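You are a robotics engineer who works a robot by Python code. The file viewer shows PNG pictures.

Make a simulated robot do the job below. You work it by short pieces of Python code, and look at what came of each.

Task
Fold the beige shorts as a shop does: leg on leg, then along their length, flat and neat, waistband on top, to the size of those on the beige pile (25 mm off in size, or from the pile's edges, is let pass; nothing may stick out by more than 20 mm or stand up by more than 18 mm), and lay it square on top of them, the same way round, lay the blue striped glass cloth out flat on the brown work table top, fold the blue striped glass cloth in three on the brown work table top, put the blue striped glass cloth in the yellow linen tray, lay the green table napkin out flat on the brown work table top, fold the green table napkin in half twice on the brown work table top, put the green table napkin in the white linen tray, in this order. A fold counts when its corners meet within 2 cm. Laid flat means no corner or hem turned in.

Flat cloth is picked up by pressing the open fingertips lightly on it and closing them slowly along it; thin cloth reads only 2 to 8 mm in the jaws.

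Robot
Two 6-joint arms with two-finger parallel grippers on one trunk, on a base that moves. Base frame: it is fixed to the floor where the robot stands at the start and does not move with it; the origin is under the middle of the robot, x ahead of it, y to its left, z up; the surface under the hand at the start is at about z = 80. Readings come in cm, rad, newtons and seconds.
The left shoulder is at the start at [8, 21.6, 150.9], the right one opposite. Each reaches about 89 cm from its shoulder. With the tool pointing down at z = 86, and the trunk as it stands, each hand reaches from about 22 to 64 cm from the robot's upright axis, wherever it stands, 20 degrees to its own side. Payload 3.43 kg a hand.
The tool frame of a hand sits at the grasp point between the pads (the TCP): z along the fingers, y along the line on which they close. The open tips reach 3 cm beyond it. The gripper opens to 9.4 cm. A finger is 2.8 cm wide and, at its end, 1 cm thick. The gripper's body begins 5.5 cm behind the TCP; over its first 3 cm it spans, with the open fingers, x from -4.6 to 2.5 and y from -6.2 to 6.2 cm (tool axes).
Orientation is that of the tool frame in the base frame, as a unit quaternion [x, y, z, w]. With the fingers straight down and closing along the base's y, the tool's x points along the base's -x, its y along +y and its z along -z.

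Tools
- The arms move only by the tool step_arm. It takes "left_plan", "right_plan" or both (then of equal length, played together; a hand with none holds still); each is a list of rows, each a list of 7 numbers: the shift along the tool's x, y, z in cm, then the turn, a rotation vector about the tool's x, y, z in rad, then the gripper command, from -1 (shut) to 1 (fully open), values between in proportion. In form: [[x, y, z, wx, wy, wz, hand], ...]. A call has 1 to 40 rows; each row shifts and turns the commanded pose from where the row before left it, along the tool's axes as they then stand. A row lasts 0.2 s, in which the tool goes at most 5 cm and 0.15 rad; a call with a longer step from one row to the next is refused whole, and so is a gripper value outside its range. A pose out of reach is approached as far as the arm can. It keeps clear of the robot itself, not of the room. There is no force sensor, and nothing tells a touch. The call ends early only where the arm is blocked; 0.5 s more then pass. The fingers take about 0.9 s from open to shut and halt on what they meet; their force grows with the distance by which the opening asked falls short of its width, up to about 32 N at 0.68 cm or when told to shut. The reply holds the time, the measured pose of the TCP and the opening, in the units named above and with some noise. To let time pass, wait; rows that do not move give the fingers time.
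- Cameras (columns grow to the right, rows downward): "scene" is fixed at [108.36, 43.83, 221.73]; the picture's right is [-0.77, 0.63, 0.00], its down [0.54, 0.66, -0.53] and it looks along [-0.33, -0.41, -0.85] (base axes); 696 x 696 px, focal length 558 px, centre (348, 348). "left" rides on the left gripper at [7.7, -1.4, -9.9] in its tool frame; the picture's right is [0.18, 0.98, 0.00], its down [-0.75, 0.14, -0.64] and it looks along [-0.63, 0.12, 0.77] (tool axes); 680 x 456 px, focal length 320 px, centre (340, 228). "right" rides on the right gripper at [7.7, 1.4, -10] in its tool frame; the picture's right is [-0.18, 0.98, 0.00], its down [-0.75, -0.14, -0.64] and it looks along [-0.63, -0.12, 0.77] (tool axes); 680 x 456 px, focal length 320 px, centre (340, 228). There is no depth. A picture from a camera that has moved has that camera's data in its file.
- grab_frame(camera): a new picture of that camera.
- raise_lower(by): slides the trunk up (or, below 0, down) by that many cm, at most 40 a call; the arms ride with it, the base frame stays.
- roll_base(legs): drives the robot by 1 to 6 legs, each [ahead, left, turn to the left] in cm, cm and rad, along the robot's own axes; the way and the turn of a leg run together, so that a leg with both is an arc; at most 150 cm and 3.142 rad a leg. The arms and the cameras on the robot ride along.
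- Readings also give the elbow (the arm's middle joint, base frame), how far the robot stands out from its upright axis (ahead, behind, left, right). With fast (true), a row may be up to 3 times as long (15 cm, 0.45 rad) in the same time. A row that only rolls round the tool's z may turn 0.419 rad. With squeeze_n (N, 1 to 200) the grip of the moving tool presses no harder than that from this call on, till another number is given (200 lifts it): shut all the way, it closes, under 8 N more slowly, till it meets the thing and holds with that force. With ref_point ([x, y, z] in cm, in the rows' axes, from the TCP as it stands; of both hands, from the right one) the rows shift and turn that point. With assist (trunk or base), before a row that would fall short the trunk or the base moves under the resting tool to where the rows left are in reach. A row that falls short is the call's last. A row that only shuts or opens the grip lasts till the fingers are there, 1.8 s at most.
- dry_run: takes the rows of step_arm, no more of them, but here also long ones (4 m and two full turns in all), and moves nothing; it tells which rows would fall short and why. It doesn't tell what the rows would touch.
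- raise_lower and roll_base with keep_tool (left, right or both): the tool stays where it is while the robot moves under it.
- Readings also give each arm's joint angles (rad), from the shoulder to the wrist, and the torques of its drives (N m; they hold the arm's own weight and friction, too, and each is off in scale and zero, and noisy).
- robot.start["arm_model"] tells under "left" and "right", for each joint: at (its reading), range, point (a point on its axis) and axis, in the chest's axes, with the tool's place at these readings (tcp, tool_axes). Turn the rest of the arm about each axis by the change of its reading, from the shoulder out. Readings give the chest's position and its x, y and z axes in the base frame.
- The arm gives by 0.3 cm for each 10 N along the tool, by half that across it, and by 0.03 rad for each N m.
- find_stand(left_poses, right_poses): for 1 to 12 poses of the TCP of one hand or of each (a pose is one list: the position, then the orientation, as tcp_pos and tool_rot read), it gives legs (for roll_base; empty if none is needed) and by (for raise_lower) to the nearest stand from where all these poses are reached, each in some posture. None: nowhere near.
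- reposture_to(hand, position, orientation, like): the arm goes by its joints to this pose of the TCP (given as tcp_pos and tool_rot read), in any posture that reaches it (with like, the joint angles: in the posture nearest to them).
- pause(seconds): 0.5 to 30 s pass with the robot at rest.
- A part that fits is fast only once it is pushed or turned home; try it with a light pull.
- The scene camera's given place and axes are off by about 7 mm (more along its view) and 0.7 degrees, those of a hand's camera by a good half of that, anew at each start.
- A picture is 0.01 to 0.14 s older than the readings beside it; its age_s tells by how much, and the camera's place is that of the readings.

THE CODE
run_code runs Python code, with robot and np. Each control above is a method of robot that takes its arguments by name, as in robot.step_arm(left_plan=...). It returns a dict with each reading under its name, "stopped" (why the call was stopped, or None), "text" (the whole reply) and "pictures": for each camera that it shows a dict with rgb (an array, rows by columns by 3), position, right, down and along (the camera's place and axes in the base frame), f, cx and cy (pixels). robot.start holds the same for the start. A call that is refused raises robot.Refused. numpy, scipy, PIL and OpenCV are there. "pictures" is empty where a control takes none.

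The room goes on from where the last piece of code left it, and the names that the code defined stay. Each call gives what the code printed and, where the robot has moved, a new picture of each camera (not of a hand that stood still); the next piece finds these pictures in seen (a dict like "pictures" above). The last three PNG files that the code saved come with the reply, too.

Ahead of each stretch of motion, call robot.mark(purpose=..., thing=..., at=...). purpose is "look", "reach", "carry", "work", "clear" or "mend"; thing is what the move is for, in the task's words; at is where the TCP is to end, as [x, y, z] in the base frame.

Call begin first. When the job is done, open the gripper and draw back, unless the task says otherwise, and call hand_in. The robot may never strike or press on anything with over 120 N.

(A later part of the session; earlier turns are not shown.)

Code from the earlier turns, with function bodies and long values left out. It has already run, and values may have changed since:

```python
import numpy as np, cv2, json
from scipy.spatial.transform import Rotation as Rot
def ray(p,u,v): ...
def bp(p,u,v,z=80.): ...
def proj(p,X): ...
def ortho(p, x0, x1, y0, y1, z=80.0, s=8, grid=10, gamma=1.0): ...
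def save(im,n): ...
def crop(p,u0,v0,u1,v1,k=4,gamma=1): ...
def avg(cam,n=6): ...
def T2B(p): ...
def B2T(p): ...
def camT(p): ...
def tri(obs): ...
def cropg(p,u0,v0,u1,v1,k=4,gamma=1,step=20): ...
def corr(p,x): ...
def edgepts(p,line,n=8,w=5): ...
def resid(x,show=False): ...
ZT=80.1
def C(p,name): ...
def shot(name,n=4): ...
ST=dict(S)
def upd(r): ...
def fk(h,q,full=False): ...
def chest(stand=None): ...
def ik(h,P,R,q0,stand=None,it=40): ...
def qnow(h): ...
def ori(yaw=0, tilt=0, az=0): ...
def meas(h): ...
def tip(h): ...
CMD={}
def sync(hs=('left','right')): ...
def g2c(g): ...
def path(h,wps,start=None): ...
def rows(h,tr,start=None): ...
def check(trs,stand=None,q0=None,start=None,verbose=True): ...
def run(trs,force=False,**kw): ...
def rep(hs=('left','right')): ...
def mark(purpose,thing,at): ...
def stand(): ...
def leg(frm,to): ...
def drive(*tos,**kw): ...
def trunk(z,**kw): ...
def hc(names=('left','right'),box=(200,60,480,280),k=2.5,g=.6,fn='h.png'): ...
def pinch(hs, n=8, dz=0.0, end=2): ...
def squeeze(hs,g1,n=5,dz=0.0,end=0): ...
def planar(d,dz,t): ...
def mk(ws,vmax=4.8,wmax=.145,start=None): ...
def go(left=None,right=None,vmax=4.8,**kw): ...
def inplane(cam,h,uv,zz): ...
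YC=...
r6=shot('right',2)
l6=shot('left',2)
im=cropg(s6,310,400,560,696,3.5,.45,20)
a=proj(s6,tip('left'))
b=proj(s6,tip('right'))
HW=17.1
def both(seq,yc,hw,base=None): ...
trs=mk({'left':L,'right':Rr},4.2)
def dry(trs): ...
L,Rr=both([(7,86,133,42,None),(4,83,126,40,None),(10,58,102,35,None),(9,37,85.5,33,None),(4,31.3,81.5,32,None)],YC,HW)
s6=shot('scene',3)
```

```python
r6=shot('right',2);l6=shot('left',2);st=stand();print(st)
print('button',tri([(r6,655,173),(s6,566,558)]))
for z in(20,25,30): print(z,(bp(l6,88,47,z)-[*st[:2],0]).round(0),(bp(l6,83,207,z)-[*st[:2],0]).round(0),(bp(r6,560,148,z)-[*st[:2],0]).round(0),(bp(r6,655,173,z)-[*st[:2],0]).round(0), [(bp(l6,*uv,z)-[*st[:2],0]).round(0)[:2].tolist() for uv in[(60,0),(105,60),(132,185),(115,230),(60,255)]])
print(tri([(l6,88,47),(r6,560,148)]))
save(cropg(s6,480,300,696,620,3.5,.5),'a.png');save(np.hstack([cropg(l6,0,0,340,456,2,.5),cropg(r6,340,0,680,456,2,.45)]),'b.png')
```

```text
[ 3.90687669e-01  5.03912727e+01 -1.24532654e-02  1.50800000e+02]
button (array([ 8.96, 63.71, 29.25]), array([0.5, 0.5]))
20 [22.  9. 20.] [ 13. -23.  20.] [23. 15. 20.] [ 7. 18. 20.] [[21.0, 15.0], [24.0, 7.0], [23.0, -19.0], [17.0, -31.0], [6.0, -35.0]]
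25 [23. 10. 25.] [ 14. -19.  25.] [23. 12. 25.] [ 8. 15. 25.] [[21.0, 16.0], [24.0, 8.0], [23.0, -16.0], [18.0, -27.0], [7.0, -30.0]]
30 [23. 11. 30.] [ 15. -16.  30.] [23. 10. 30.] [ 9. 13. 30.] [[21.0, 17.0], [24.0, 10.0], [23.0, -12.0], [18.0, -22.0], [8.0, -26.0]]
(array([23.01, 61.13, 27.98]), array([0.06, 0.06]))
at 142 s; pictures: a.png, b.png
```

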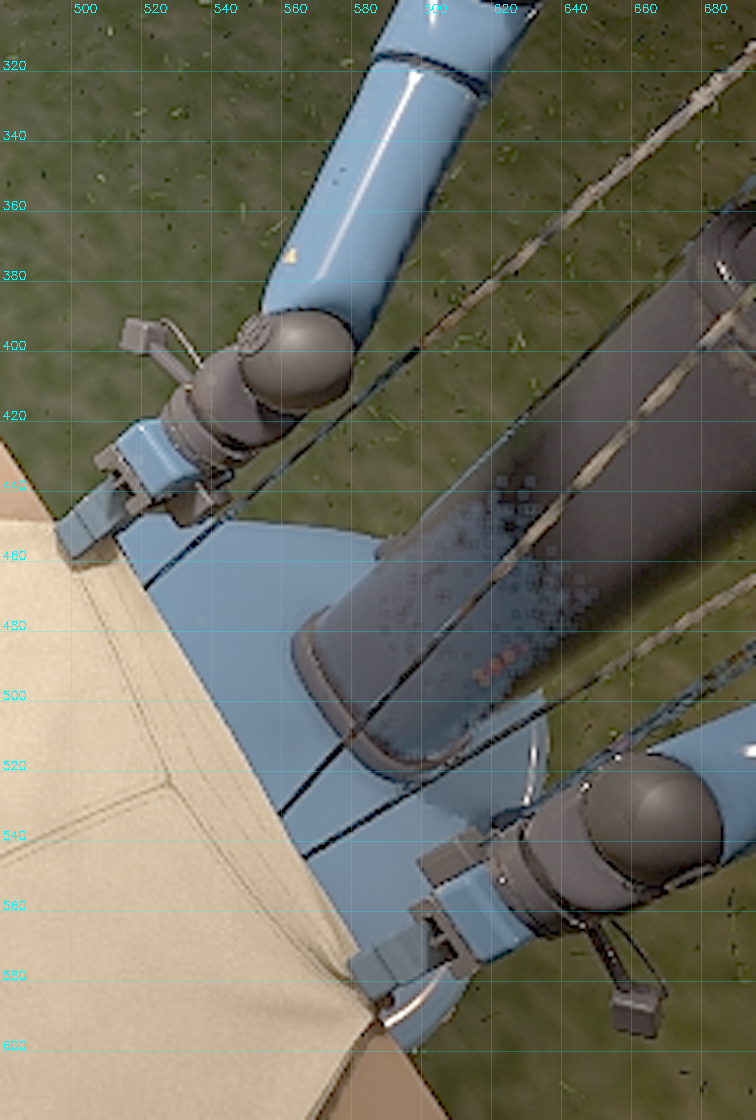

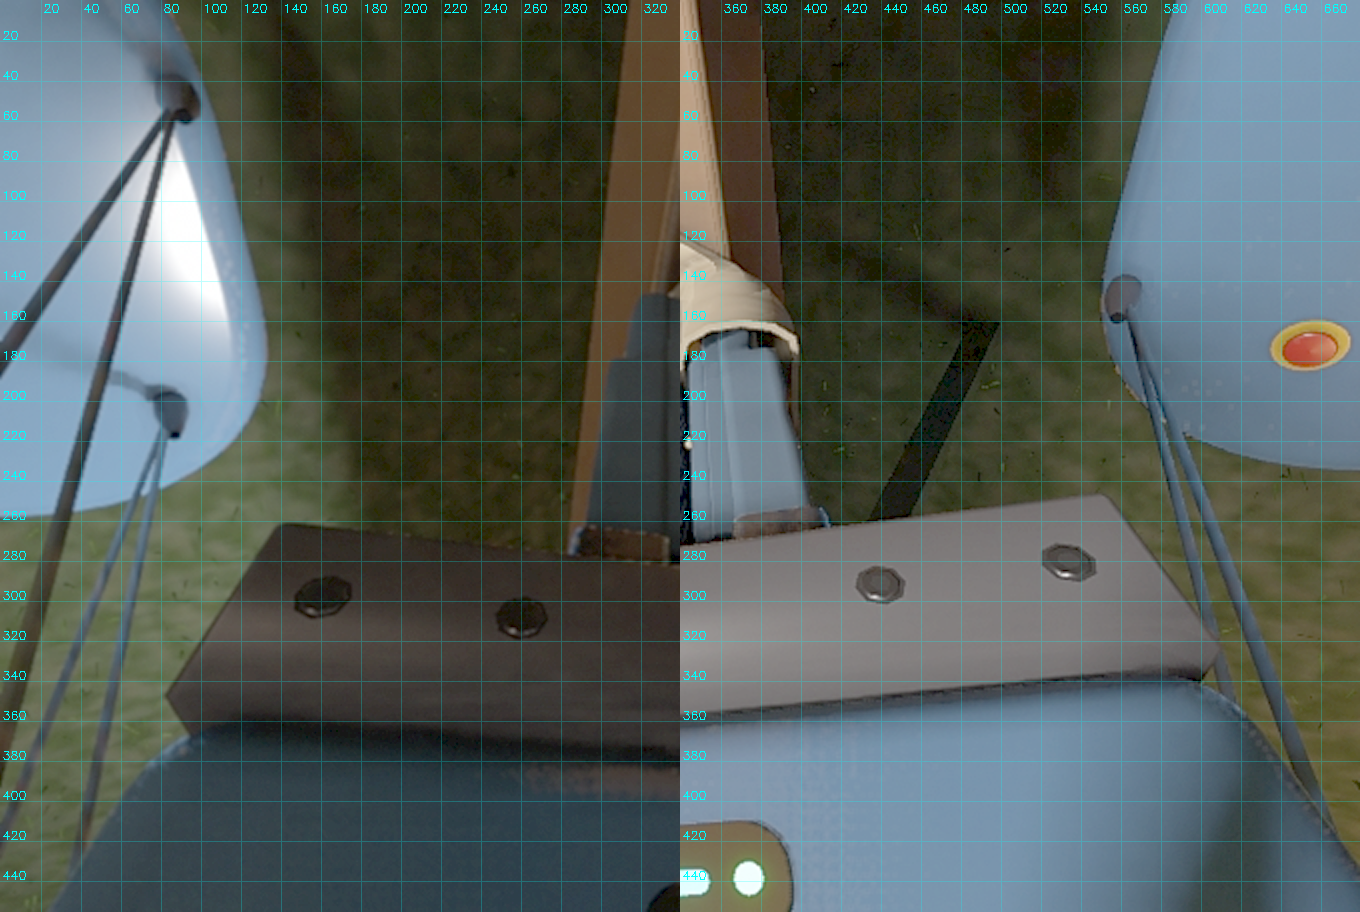

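```python
go(left=[(4,[28.8,YC+HW,81.3],None,None)],right=[(4,[30.2,YC-HW,81.3],None,None)])
mark('clear','beige shorts',[25,53,92])
tl=np.array([28.8,YC+HW,81.3]);tr_=np.array([30.2,YC-HW,81.3]);zl=CMD['left'][1][:,2];zr=CMD['right'][1][:,2]
go(left=[(2,tl-zl*.2,None,2.6),(1,tl-zl*.5,None,None),(4,tl-zl*7,None,None)],right=[(2,tr_-zr*.2,None,1.8),(1,tr_-zr*.5,None,None),(4,tr_-zr*7,None,None)])
s6=shot('scene',3)
save(ortho(s6,20,100,10,95,z=ZT+.5,s=11,grid=5,gamma=.6),'a.png')
```

```text
left n 4 OK err 0.001 marg 0.52@3 elbowz 119 dq 0.04 |q6|min 0.55 q4min 1.71 step 0.9 turn 0.000 [-0.21 -0.63  1.71 -0.23 -0.55 -1.19]
right n 4 OK err 0.000 marg 0.62@3 elbowz 118 dq 0.03 |q6|min 0.73 q4min 1.68 step 0.4 turn 0.000 [-0.65 -0.54  1.68 -0.49 -0.74 -0.63]
  left tip [29.09 70.38 81.18] d [ 0.26  0.31 -0.13] drot 0.014 gap 0.44 t 142.9
  right tip [30.44 35.89 81.07] d [ 0.21 -0.01 -0.24] drot 0.009 gap 0.64 t 142.9
left n 7 OK err 0.001 marg 0.35@6 elbowz 119 dq 0.09 |q6|min 0.55 q4min 1.72 step 2.2 turn 0.000 [-0.4  -0.8   1.97 -0.34 -0.68 -0.94]
right n 7 OK err 0.001 marg 0.47@6 elbowz 118 dq 0.08 |q6|min 0.74 q4min 1.68 step 2.2 turn 0.000 [-0.89 -0.68  1.94 -0.52 -0.95 -0.45]
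  left tip [25.13 70.49 86.96] d [ 0.04  0.41 -0.28] drot 0.009 gap 2.65 t 145.9
  right tip [26.51 35.99 87.04] d [ 0.03  0.09 -0.19] drot 0.002 gap 1.8 t 145.9
at 146 s; pictures: scene, right, left, a.png
```

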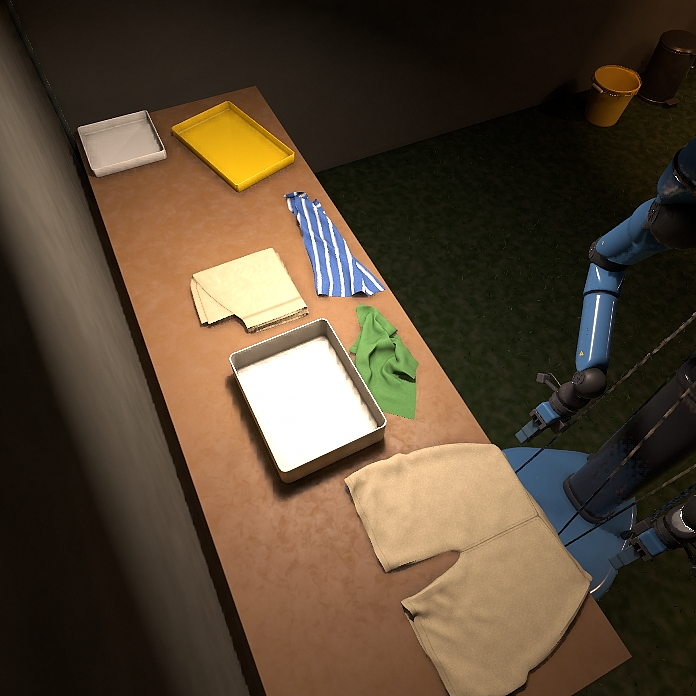

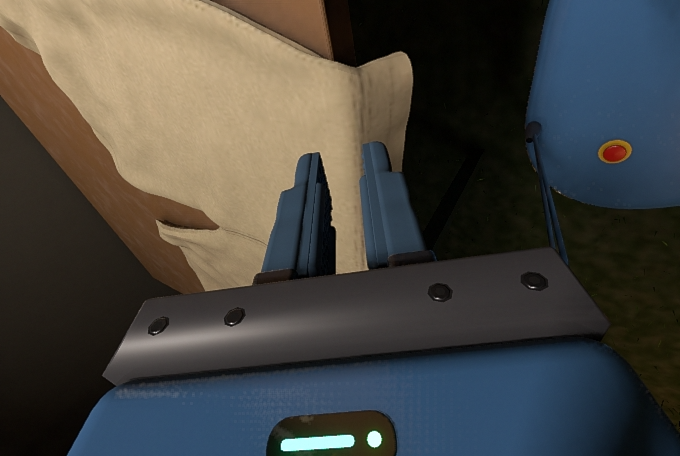

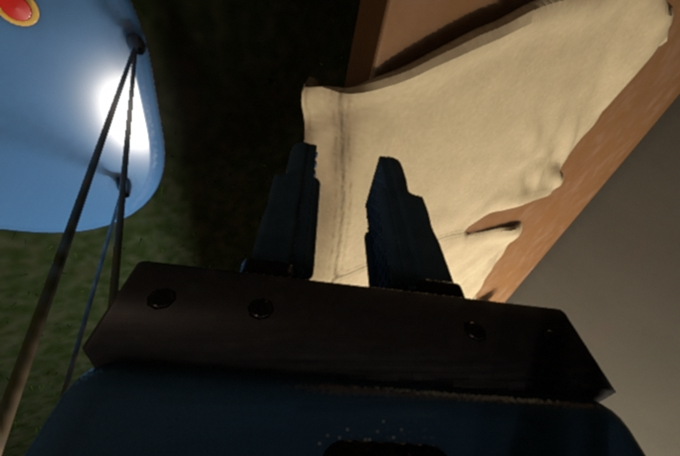

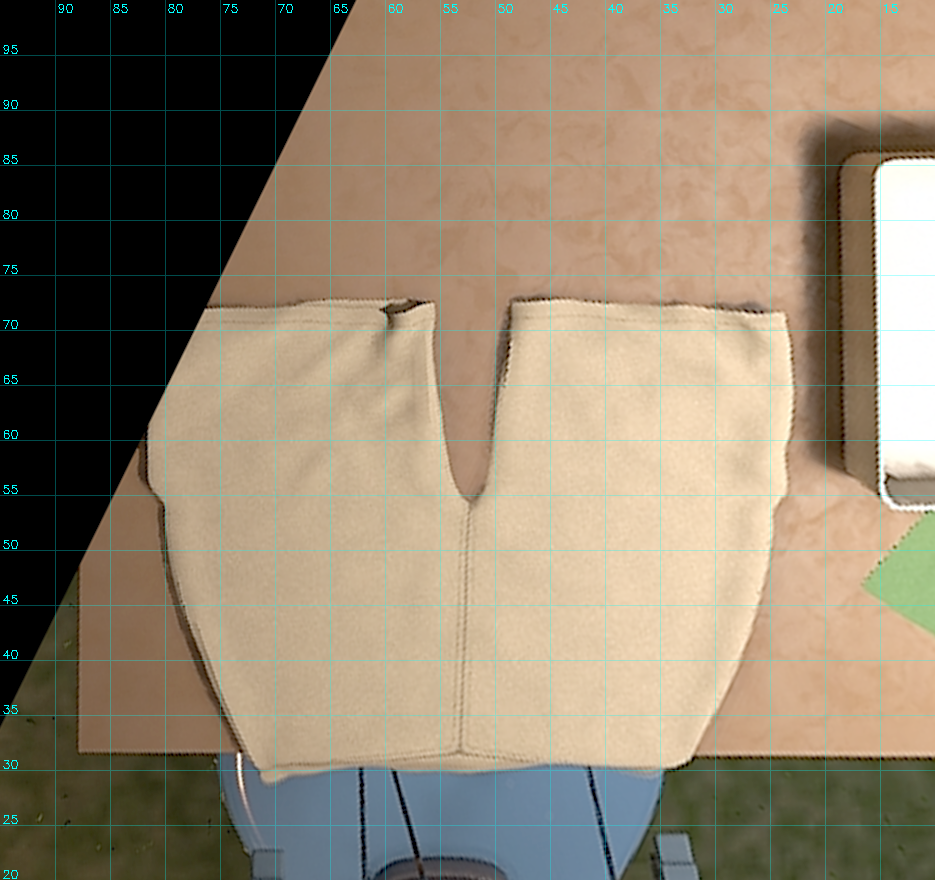

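```python
sync()
def pre(P,R,st):
    s=stand();Rz=Rot.from_euler('z',s[2]-np.radians(st[2])).as_matrix()
    return Rz@(np.array(P,float)-[st[0],st[1],st[3]])+[s[0],s[1],s[3]],Rz@R
st1=(7,44,55,140)
PL,RL=pre([35,72.5,89],ori(0,3,0),st1);PR,RR=pre([68,79.5,90],ori(0,6,0),st1)
print(PL,PR)
wl=[(3,[26,68,93],None,None),(9,PL,RL,4.2)];wr=[(3,[29,35,93],None,None),(9,PR,RR,4.2)]
trs=mk({'left':wl,'right':wr});check(trs);dry(trs)
# check the later poses of the fold with the model
for st_,pl,pr in(((7,44,55,140),[35,72.5,80.3],[69,80,80.3]),((7,44,55,140),[35,68,90],[69,70,98]),((7,12,55,140),[35,34.8,81],[69,26.8,81])):
    s_=(st_[0],st_[1],np.radians(st_[2]),st_[3])
    for h,P in(('left',pl),('right',pr)):
        R=ori(0,4 if P[2]<95 else 20,0);q,e,m,el=ik(h,np.array(P)-3*R[:,2],R,[0,.2,1.5,0,-1.5,0],s_);print(h,q.round(2),round(e,4),round(m,2),el.round(0))
```

```text
[39.64339941 43.29574609 99.72      ] [ 64.01694461  19.97343286 100.72      ]
left n 29 OK err 0.001 marg 0.13@28 elbowz 114 dq 0.07 |q6|min 0.65 q4min 1.75 step 1.9 turn 0.046 [-0.72  0.17  1.75  0.01 -1.87 -0.23]
right n 29 OK err 0.001 marg 0.33@23 elbowz 114 dq 0.11 |q6|min 0.96 q4min 1.15 step 2.6 turn 0.144 [ 0.11  0.58  1.15 -0.08 -1.67  0.84]
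every row is in reach
left [-0.72  0.14  1.52  0.02 -1.59 -0.24] 0.0 0.42 [  2.  65. 105.]
right [ 0.13  0.72  0.59 -0.05 -1.27  0.85] 0.0007 0.56 [ 47.  58. 115.]
left [-0.83  0.15  1.81  0.01 -1.89 -0.13] 0.0006 0.11 [  3.  64. 105.]
right [ 0.17  0.34  1.76 -0.25 -1.84  0.69] 0.0007 0.16 [ 40.  49. 107.]
left [-0.86  0.11  1.58  0.01 -1.62 -0.1 ] 0.0002 0.39 [  2.  32. 104.]
right [ 0.46  0.22  1.44 -0.03 -1.6   0.49] 0.0004 0.41 [ 39.  12. 105.]
at 146 s; pictures: scene
```

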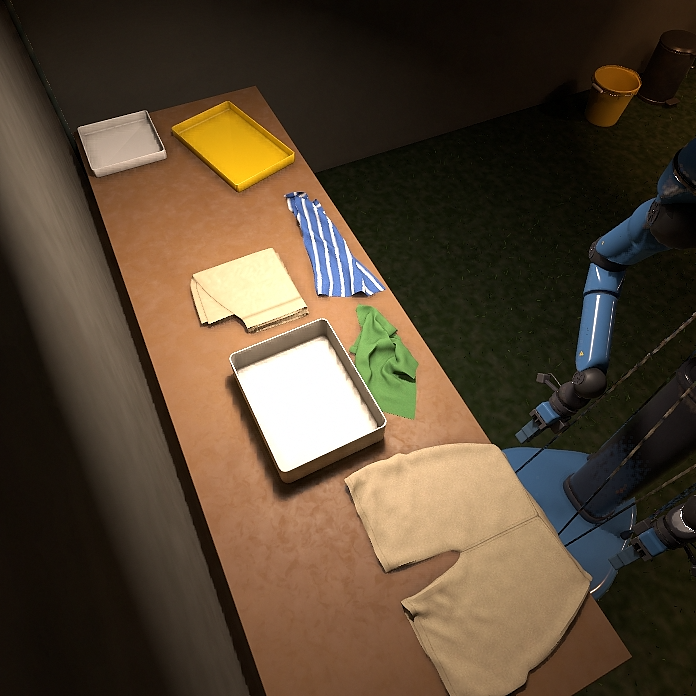

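```python
mark('reach','beige shorts (left side seam, at waist and hem)',[35,72.5,83.3])
go(left=[(2,[27,68,91],None,None),(19,PL,RL,4.2)],right=[(2,[29,35,91],ori(84,30,0),None),(19,PR,RR,4.2)])
drive(st1[:3]);trunk(140);rep()
l6=shot('left',3);r6=shot('right',3);s6=shot('scene',3)
save(np.hstack([ortho(l6,26,50,60,86,z=ZT+.4,s=25,grid=2,gamma=.6),ortho(r6,58,82,66,92,z=ZT+.4,s=25,grid=2,gamma=.6)]),'a.png')
```

```text
left n 22 OK err 0.001 marg 0.13@21 elbowz 114 dq 0.14 |q6|min 0.73 q4min 1.75 step 3.0 turn 0.051 [-0.72  0.17  1.75  0.01 -1.87 -0.23]
right n 22 OK err 0.001 marg 0.33@16 elbowz 114 dq 0.17 |q6|min 0.96 q4min 1.15 step 2.8 turn 0.145 [ 0.11  0.58  1.15 -0.08 -1.67  0.84]
  left tip [40.06 43.34 99.78] d [0.43 0.04 0.06] drot 0.005 gap 4.13 t 151.3
  right tip [ 64.08  19.98 101.  ] d [0.04 0.01 0.28] drot 0.006 gap 4.2 t 151.3
drive [[3.16, -9.06, 0.97]] stopped None stand [ 7.1 44.2] 55.4 deg z 150.8 dt 2.8
trunk 140.2 None
  left tip [35.09 72.94 89.12] d [0. 0. 0.] drot 0.000 gap 4.13 t 156.0
  right tip [67.65 79.81 90.18] d [0. 0. 0.] drot 0.000 gap 4.2 t 156.0
at 156 s; pictures: scene, right, left, a.png
```

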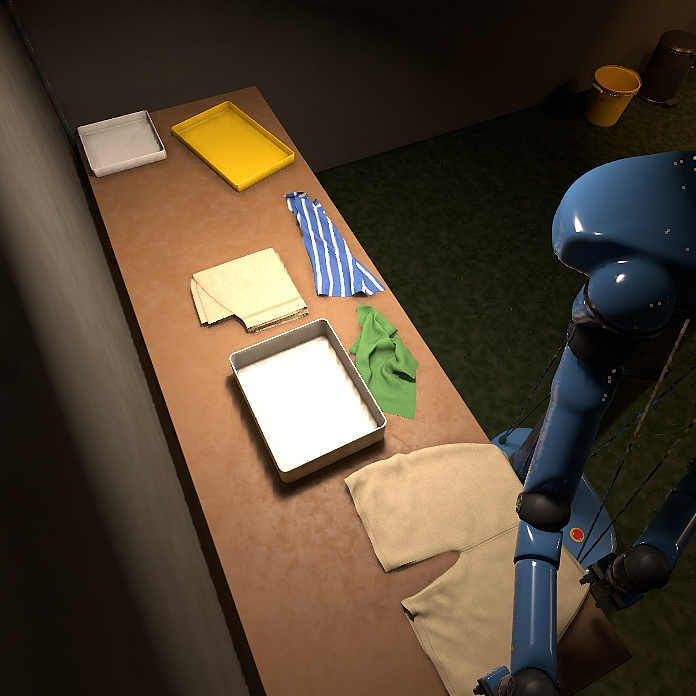

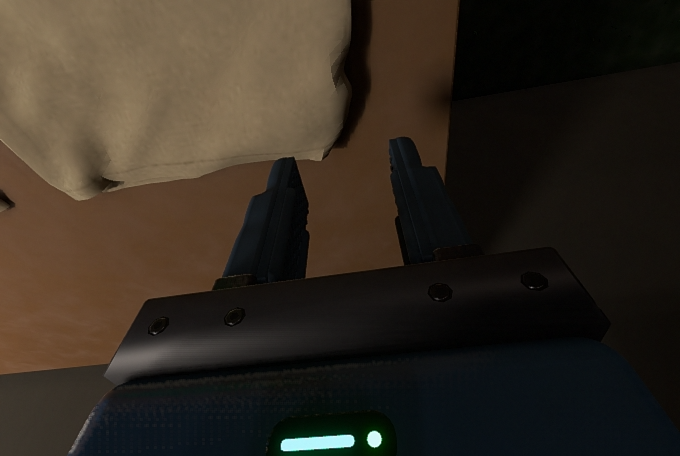

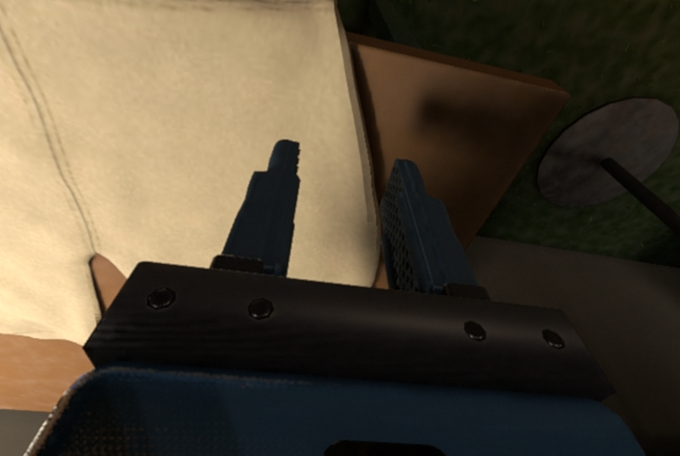

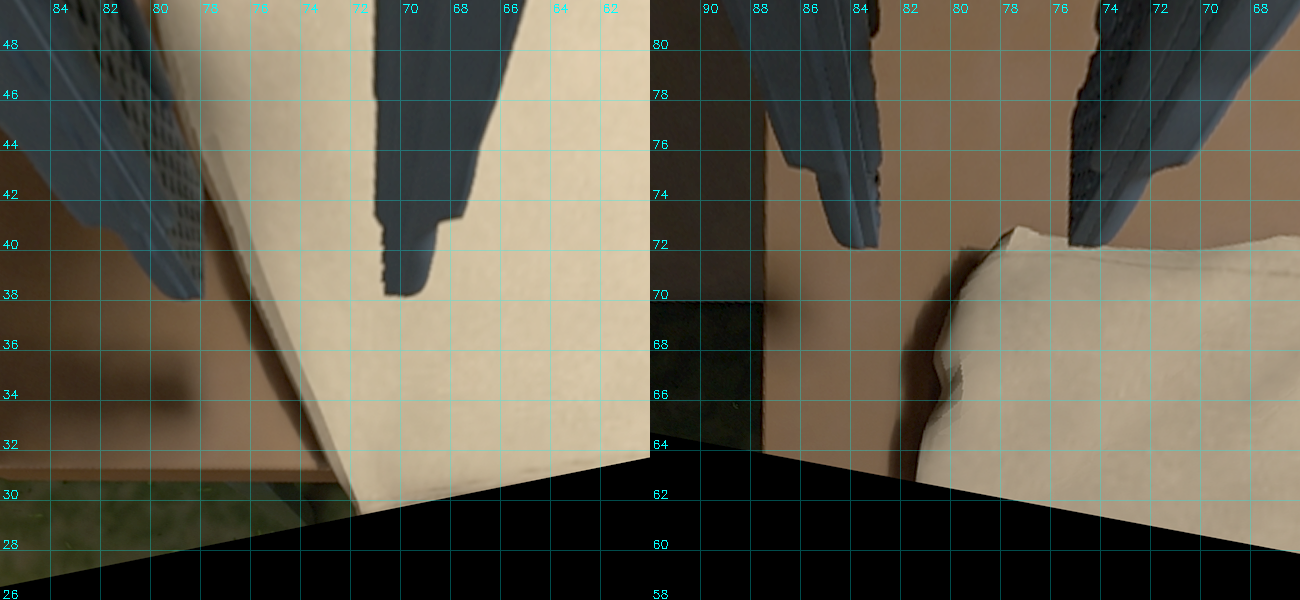

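```python
r6=shot('right',8)
im=r6['rgb'].astype(float);r6b=dict(r6);r6b['rgb']=np.clip((im-20)*2.0,0,255).astype(np.uint8)
save(cropg(r6b,40,0,400,220,3.8,1.0,40),'a.png')
save(ortho(r6b,52,78,52,88,z=ZT+.5,s=30,grid=2,gamma=1),'b.png')
save(cropg(l6,240,0,460,300,3.5,.8,40),'c.png')
```

```text
at 156 s; pictures: a.png, b.png, c.png
```

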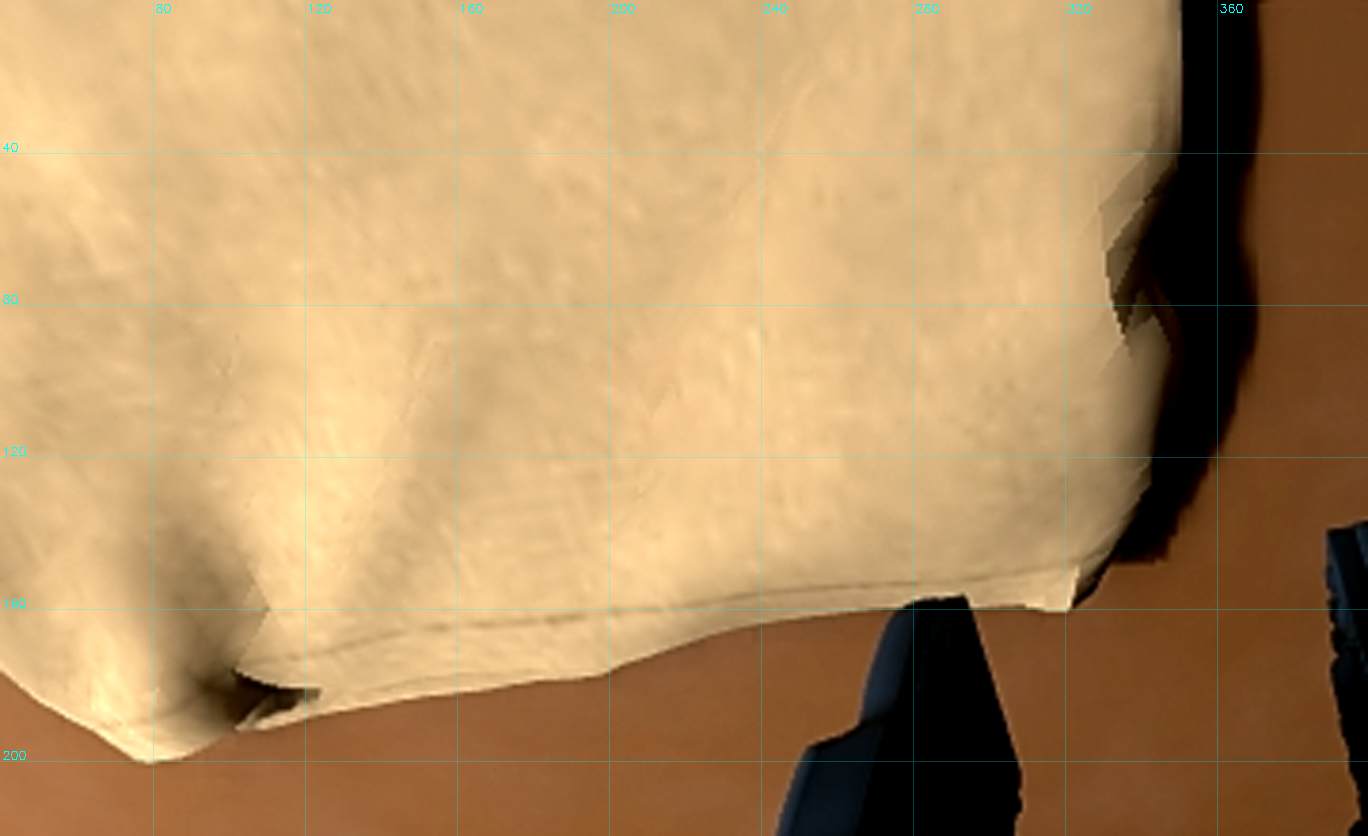

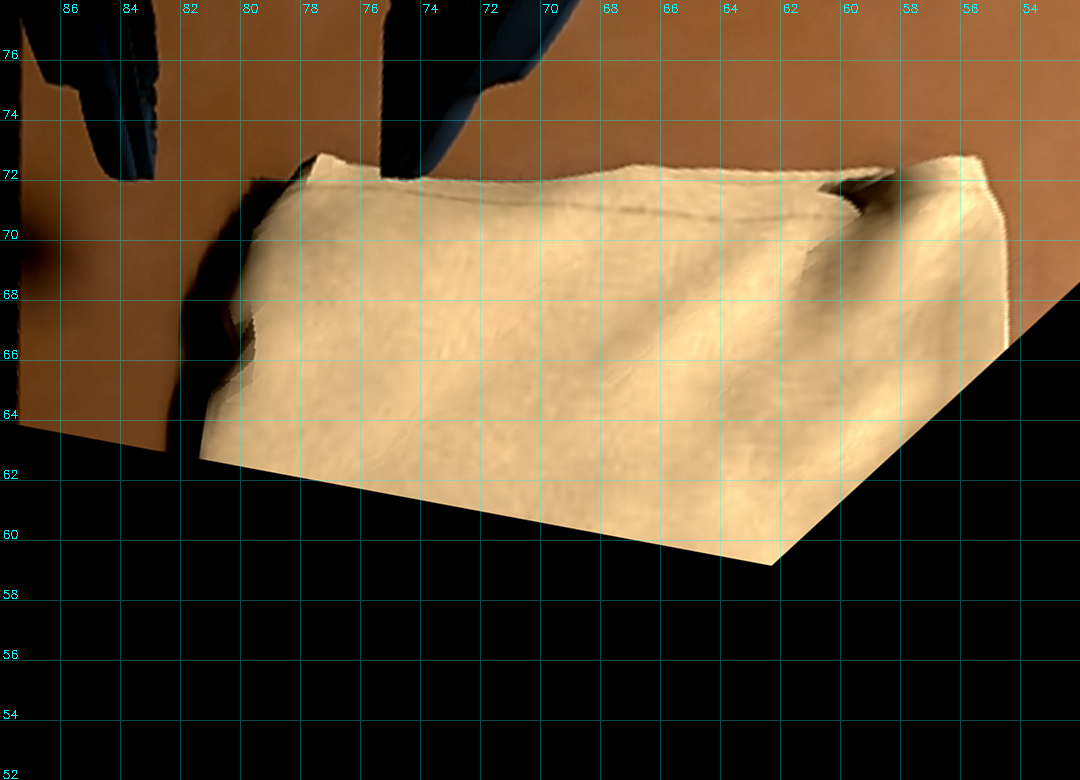

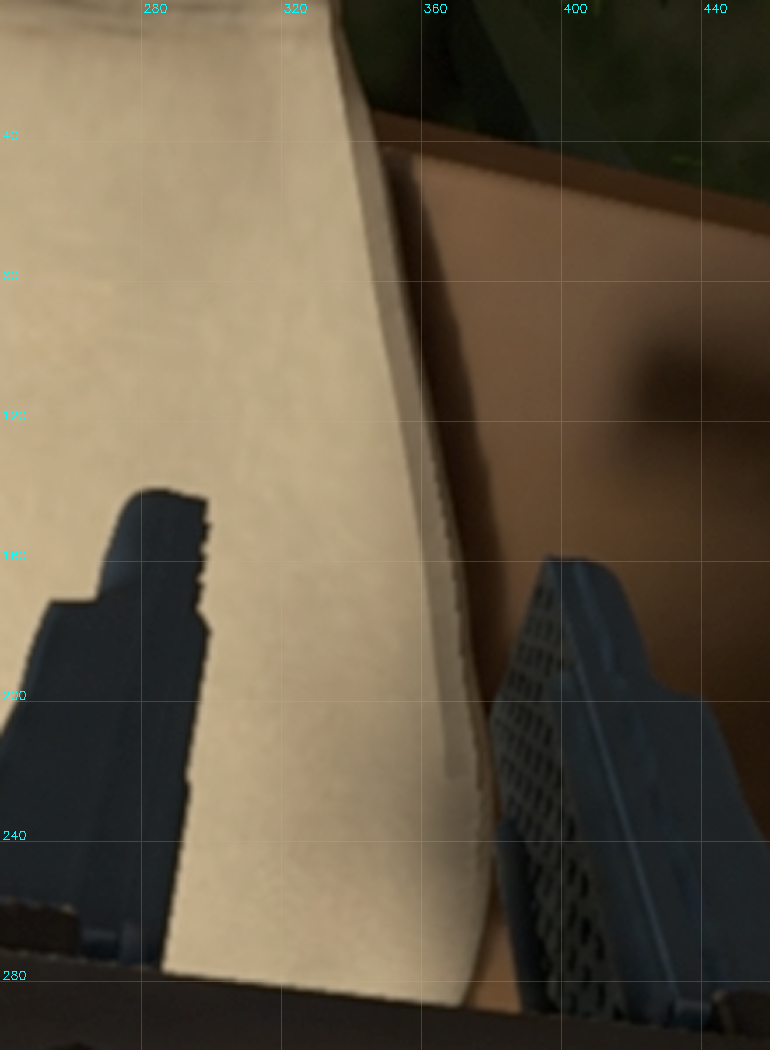

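```python
def rollx(deg,R): return Rot.from_euler('x',deg,degrees=True).as_matrix()@R   # + : fingers lean to +Y, -Y tip sinks
def rolly(deg,R): return Rot.from_euler('y',-deg,degrees=True).as_matrix()@R  # + : fingers lean to +X, -X tip sinks
GL=np.array([35.3,73.1,80.15]);GR=np.array([67.8,79.0,80.2])
RL=rollx(-3,ori());RR=rollx(-3,ori(0,2,0))
go(left=[(5,GL+[0,0,1.5],RL,4.5),(2,GL,None,None)],right=[(5,GR+[0,0,1.8],RR,4.6),(2,GR,None,None)])
print(ST['left_joint torques'],ST['right_joint torques'])
hc(fn='a.png',g=.6)
```

```text
left n 7 OK err 0.001 marg 0.15@0 elbowz 105 dq 0.07 |q6|min 1.64 q4min 1.42 step 2.0 turn 0.020 [-0.7   0.21  1.42  0.05 -1.64 -0.26]
right n 7 OK err 0.001 marg 0.35@0 elbowz 112 dq 0.12 |q6|min 1.33 q4min 0.60 step 2.2 turn 0.023 [ 0.13  0.71  0.6  -0.06 -1.33  0.85]
  left tip [35.21 73.27 80.18] d [-0.09  0.17  0.03] drot 0.002 gap 4.55 t 158.5
  right tip [67.92 79.06 80.17] d [ 0.13  0.06 -0.03] drot 0.005 gap 4.58 t 158.5
[1.53, 9.88, 0.43, 4.79, -0.18, -0.28, 0.03] [-0.63, 19.72, -0.22, 6.1, 0.02, 0.14, 0.1]
at 158 s; pictures: scene, right, left, a.png
```

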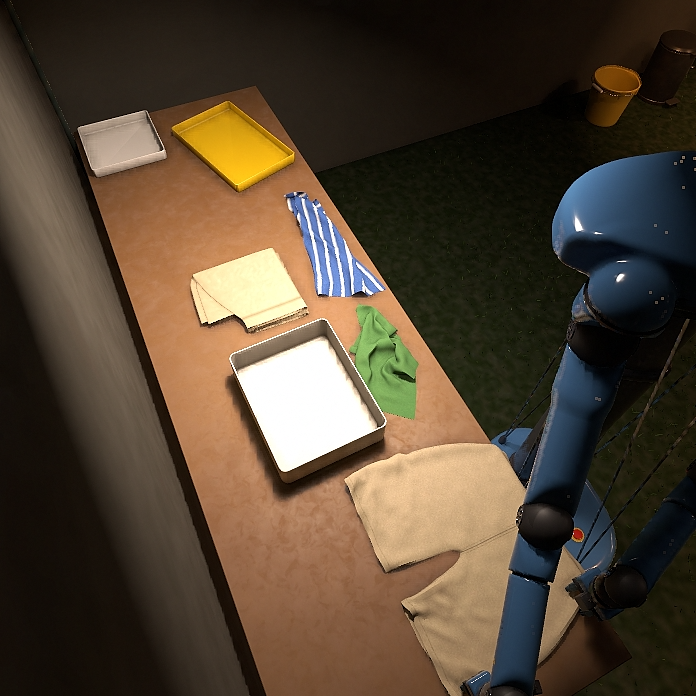

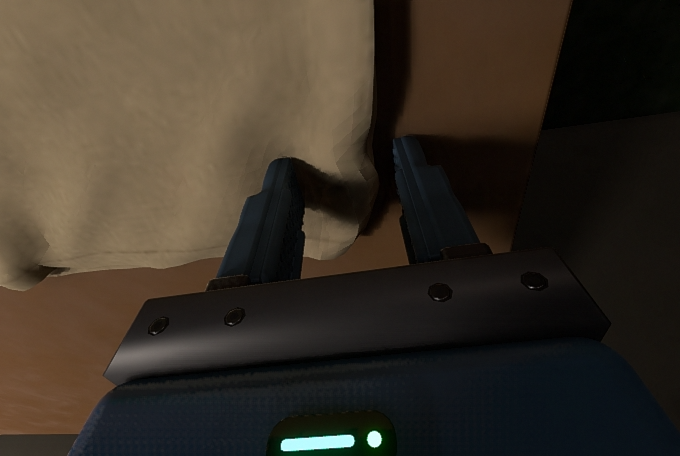

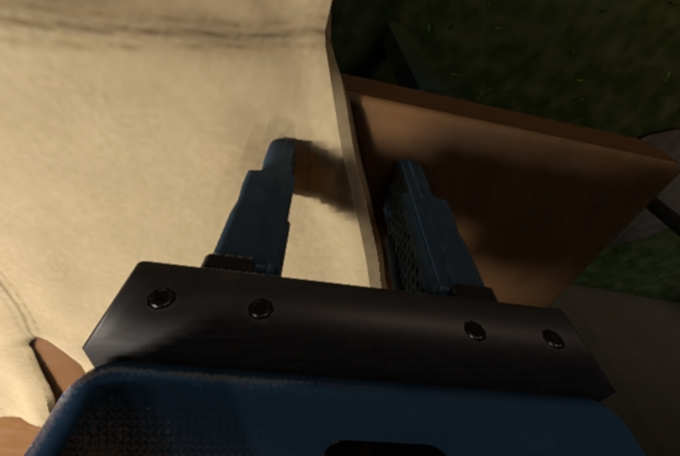

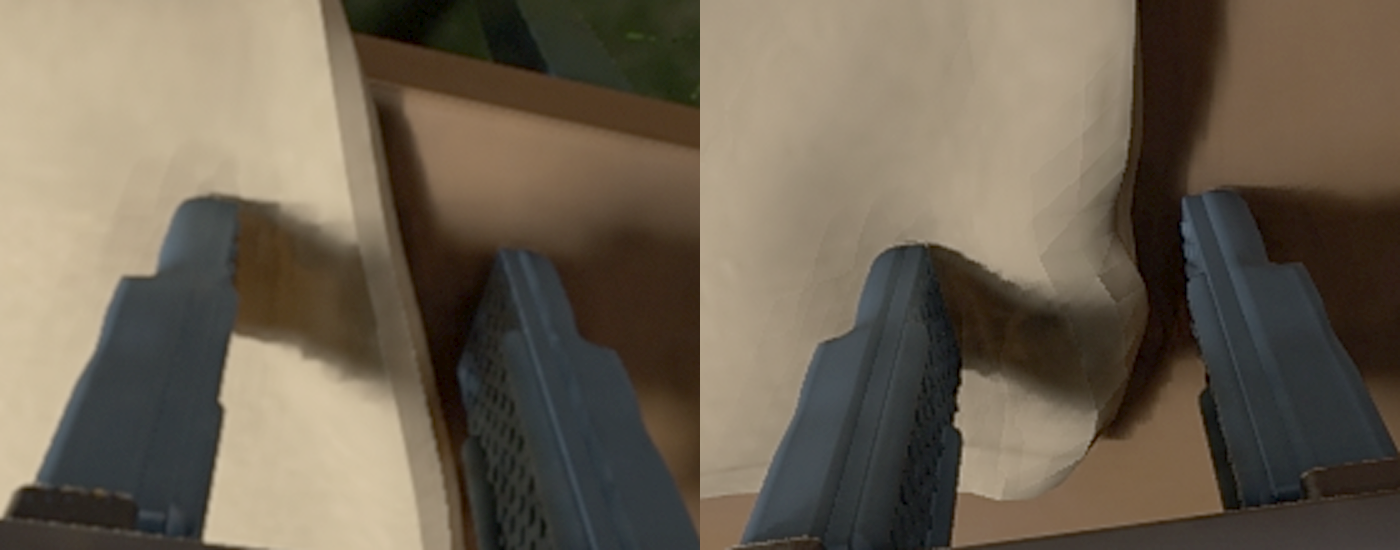

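```python
go(left=[(9,GL+[0,-1.6,0],None,0),(2,None,None,0)],right=[(1,GR+[0,0,-.12],None,None),(8,GR+[0,-.6,-.1],None,0),(2,None,None,0)])
hc(fn='a.png',g=.6)
```

```text
left n 11 OK err 0.000 marg 0.36@8 elbowz 105 dq 0.01 |q6|min 1.64 q4min 1.42 step 0.3 turn 0.000 [-0.73  0.2   1.43  0.05 -1.65 -0.23]
right n 11 OK err 0.001 marg 0.55@0 elbowz 115 dq 0.01 |q6|min 1.32 q4min 0.59 step 0.1 turn 0.000 [ 0.13  0.69  0.64 -0.06 -1.35  0.84]
  left tip [35.28 71.47 80.31] d [-0.03 -0.03  0.16] drot 0.006 gap 0.28 t 161.5
  right tip [67.84 78.61 80.28] d [0.04 0.21 0.18] drot 0.005 gap 0.36 t 161.5
at 162 s; pictures: scene, right, left, a.png
```

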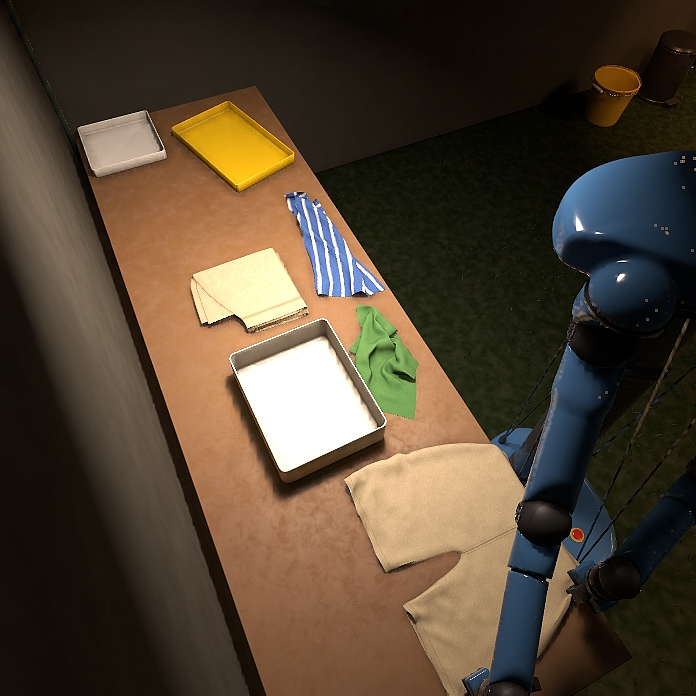

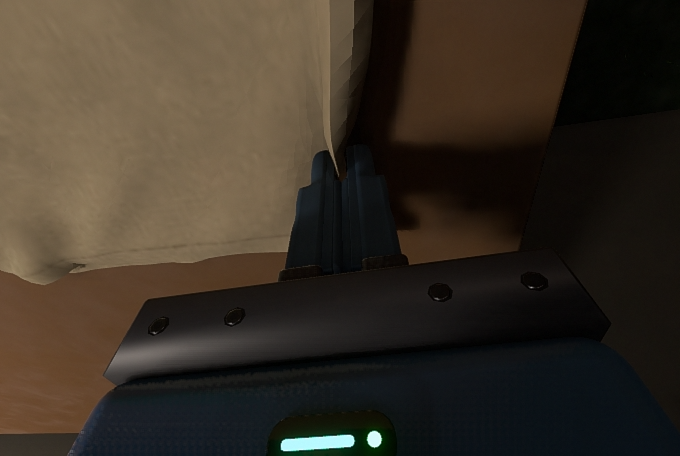

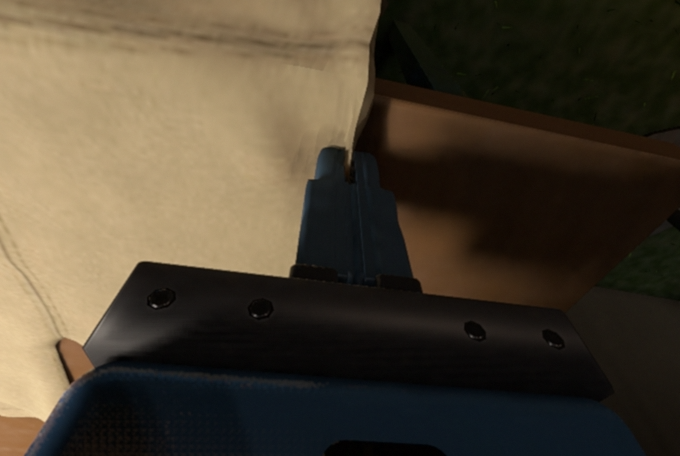

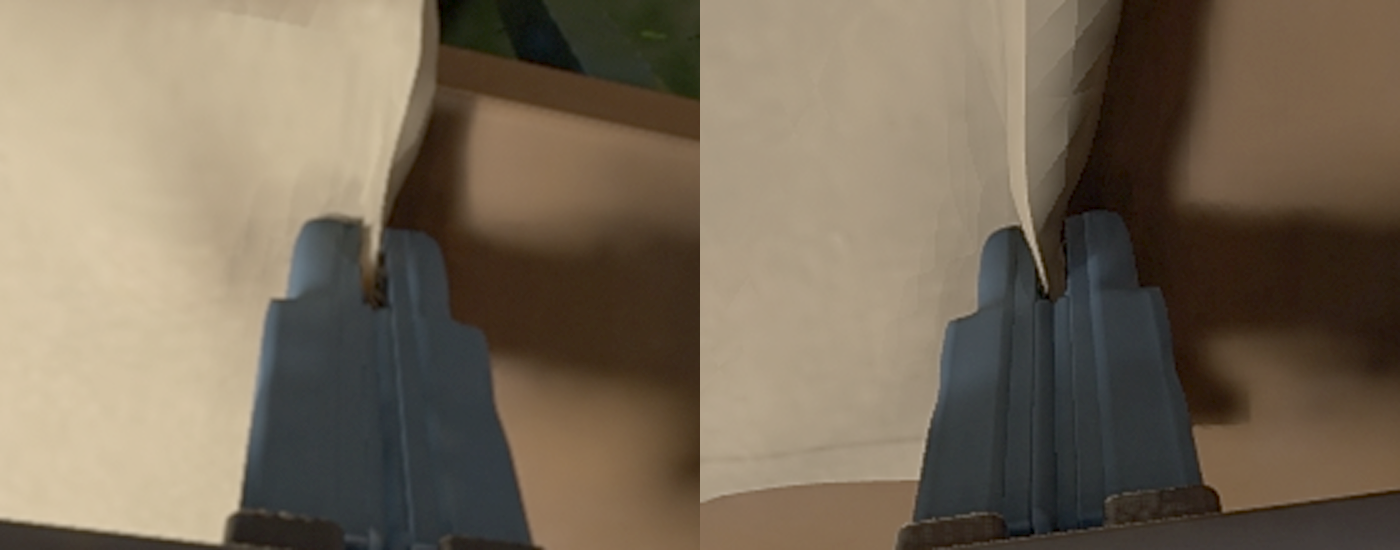

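```python
mark('work','beige shorts (fold leg on leg)',[35.3,34.5,84])
go(left=[(3,[35.3,70.8,83.5],ori(0,1,0),None),(4,[35.3,67.3,88.8],ori(0,4,0),None)],right=[(3,[67.8,77,87],ori(0,7,0),None),(4,[67.8,70,96.5],ori(0,17,0),None)])
s=stand();drive((s[0],s[1]-29,np.degrees(s[2])));rep()
s6=shot('scene',2)
save(ortho(s6,20,90,10,85,z=ZT+.5,s=12,grid=5,gamma=.6),'a.png')
```

```text
left n 7 OK err 0.000 marg 0.16@6 elbowz 105 dq 0.07 |q6|min 1.66 q4min 1.47 step 2.1 turn 0.021 [-0.86  0.15  1.77  0.01 -1.85 -0.1 ]
right n 7 OK err 0.000 marg 0.16@6 elbowz 107 dq 0.21 |q6|min 1.42 q4min 0.81 step 3.9 turn 0.051 [ 0.18  0.32  1.75 -0.22 -1.85  0.7 ]
  left tip [35.16 67.21 88.83] d [-0.13 -0.08  0.03] drot 0.004 gap 0.28 t 163.4
  right tip [67.8  70.09 96.38] d [ 0.02  0.08 -0.11] drot 0.008 gap 0.36 t 163.4
drive [[-23.84, -16.51, 0.0]] stopped None stand [ 7.3 15.8] 55.0 deg z 140.2 dt 2.6
  left tip [35.63 38.66 88.63] d [0. 0. 0.] drot 0.000 gap 0.28 t 166.0
  right tip [68.19 41.19 96.46] d [0. 0. 0.] drot 0.000 gap 0.36 t 166.0
at 166 s; pictures: scene, right, left, a.png
```

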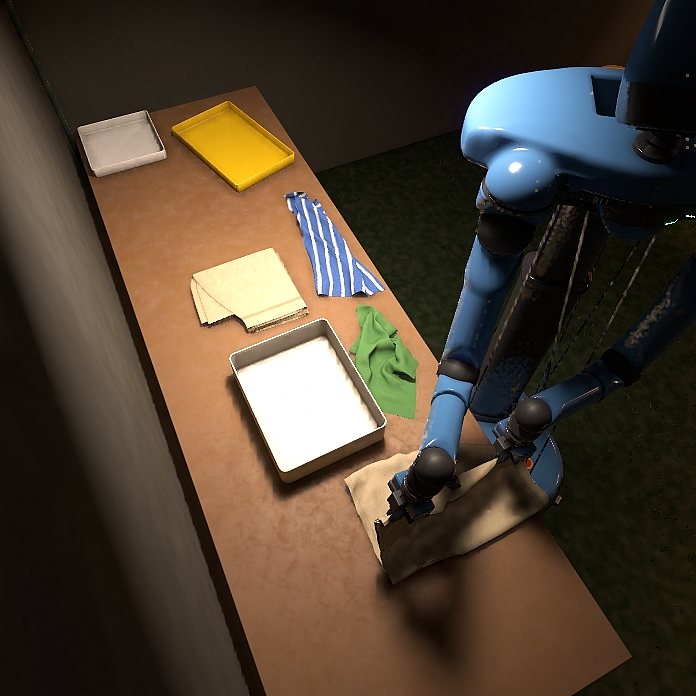

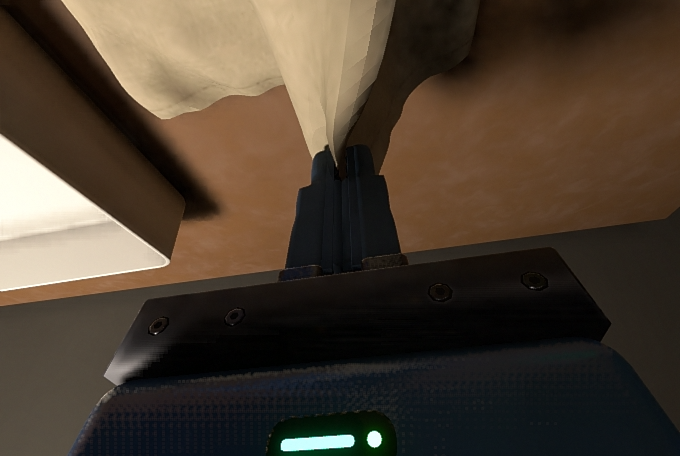

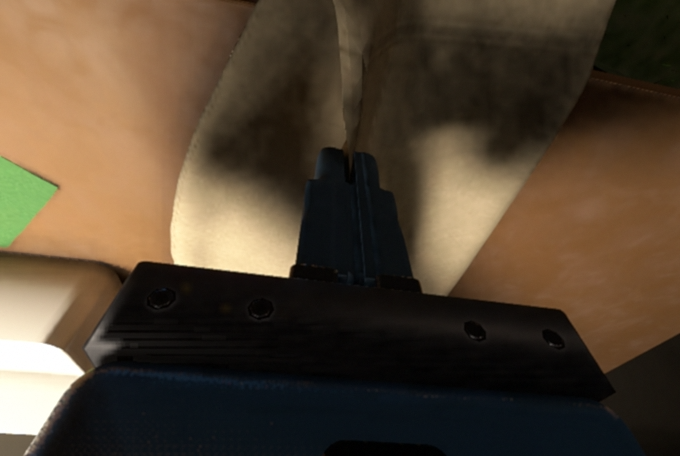

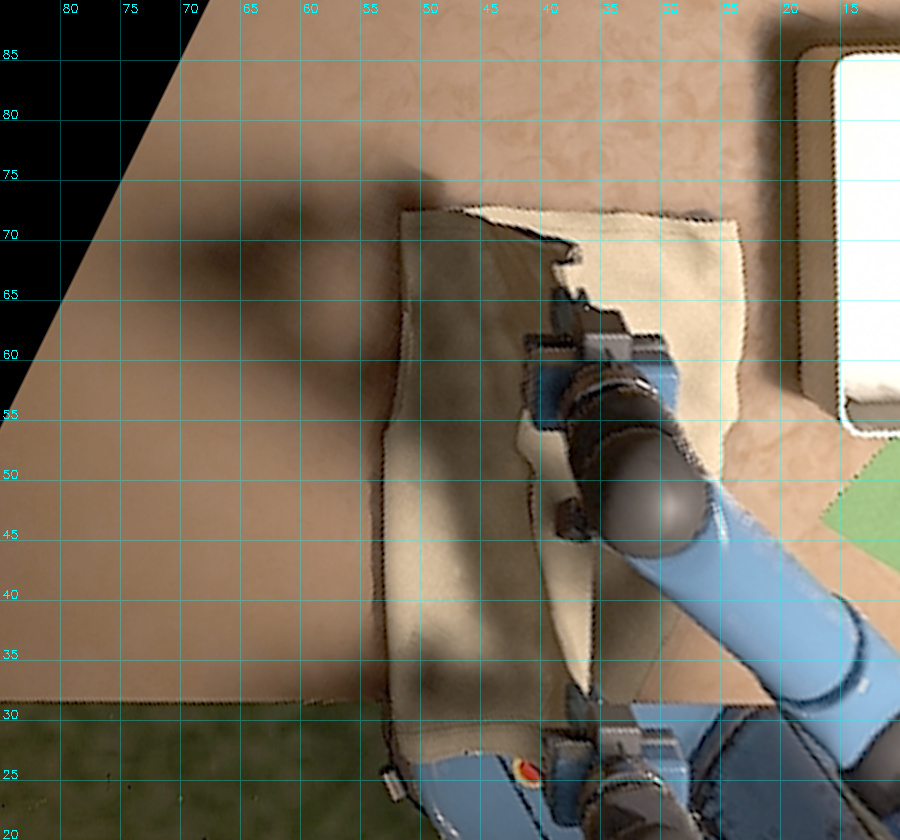

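```python
go(left=[(5,[35.4,35.6,85],rollx(8,ori(0,2,0)),None),(4,[35.4,34.1,81.7],rollx(18,ori()),None)],right=[(5,[68,30.5,88],ori(0,8,0),None),(4,[67.9,27.0,81.8],rollx(3,ori(0,2,0)),None)])
s6=shot('scene',2)
save(ortho(s6,20,90,10,85,z=ZT+.8,s=12,grid=5,gamma=.6),'a.png')
```

```text
left n 9 OK err 0.001 marg 0.16@0 elbowz 105 dq 0.05 |q6|min 1.71 q4min 1.48 step 1.3 turn 0.052 [-1.15  0.18  1.48 -0.31 -1.71  0.15]
right n 9 OK err 0.001 marg 0.15@0 elbowz 105 dq 0.06 |q6|min 1.65 q4min 1.56 step 3.6 turn 0.034 [ 0.56  0.14  1.56  0.04 -1.65  0.4 ]
  left tip [35.36 35.78 85.59] d [-0.17  2.26  4.02] drot 0.201 gap 0.28 t 169.1
  right tip [68.17 30.37 88.04] d [-0.05  3.52  6.22] drot 0.120 gap 0.36 t 169.1
at 169 s; pictures: scene, right, left, a.png
```

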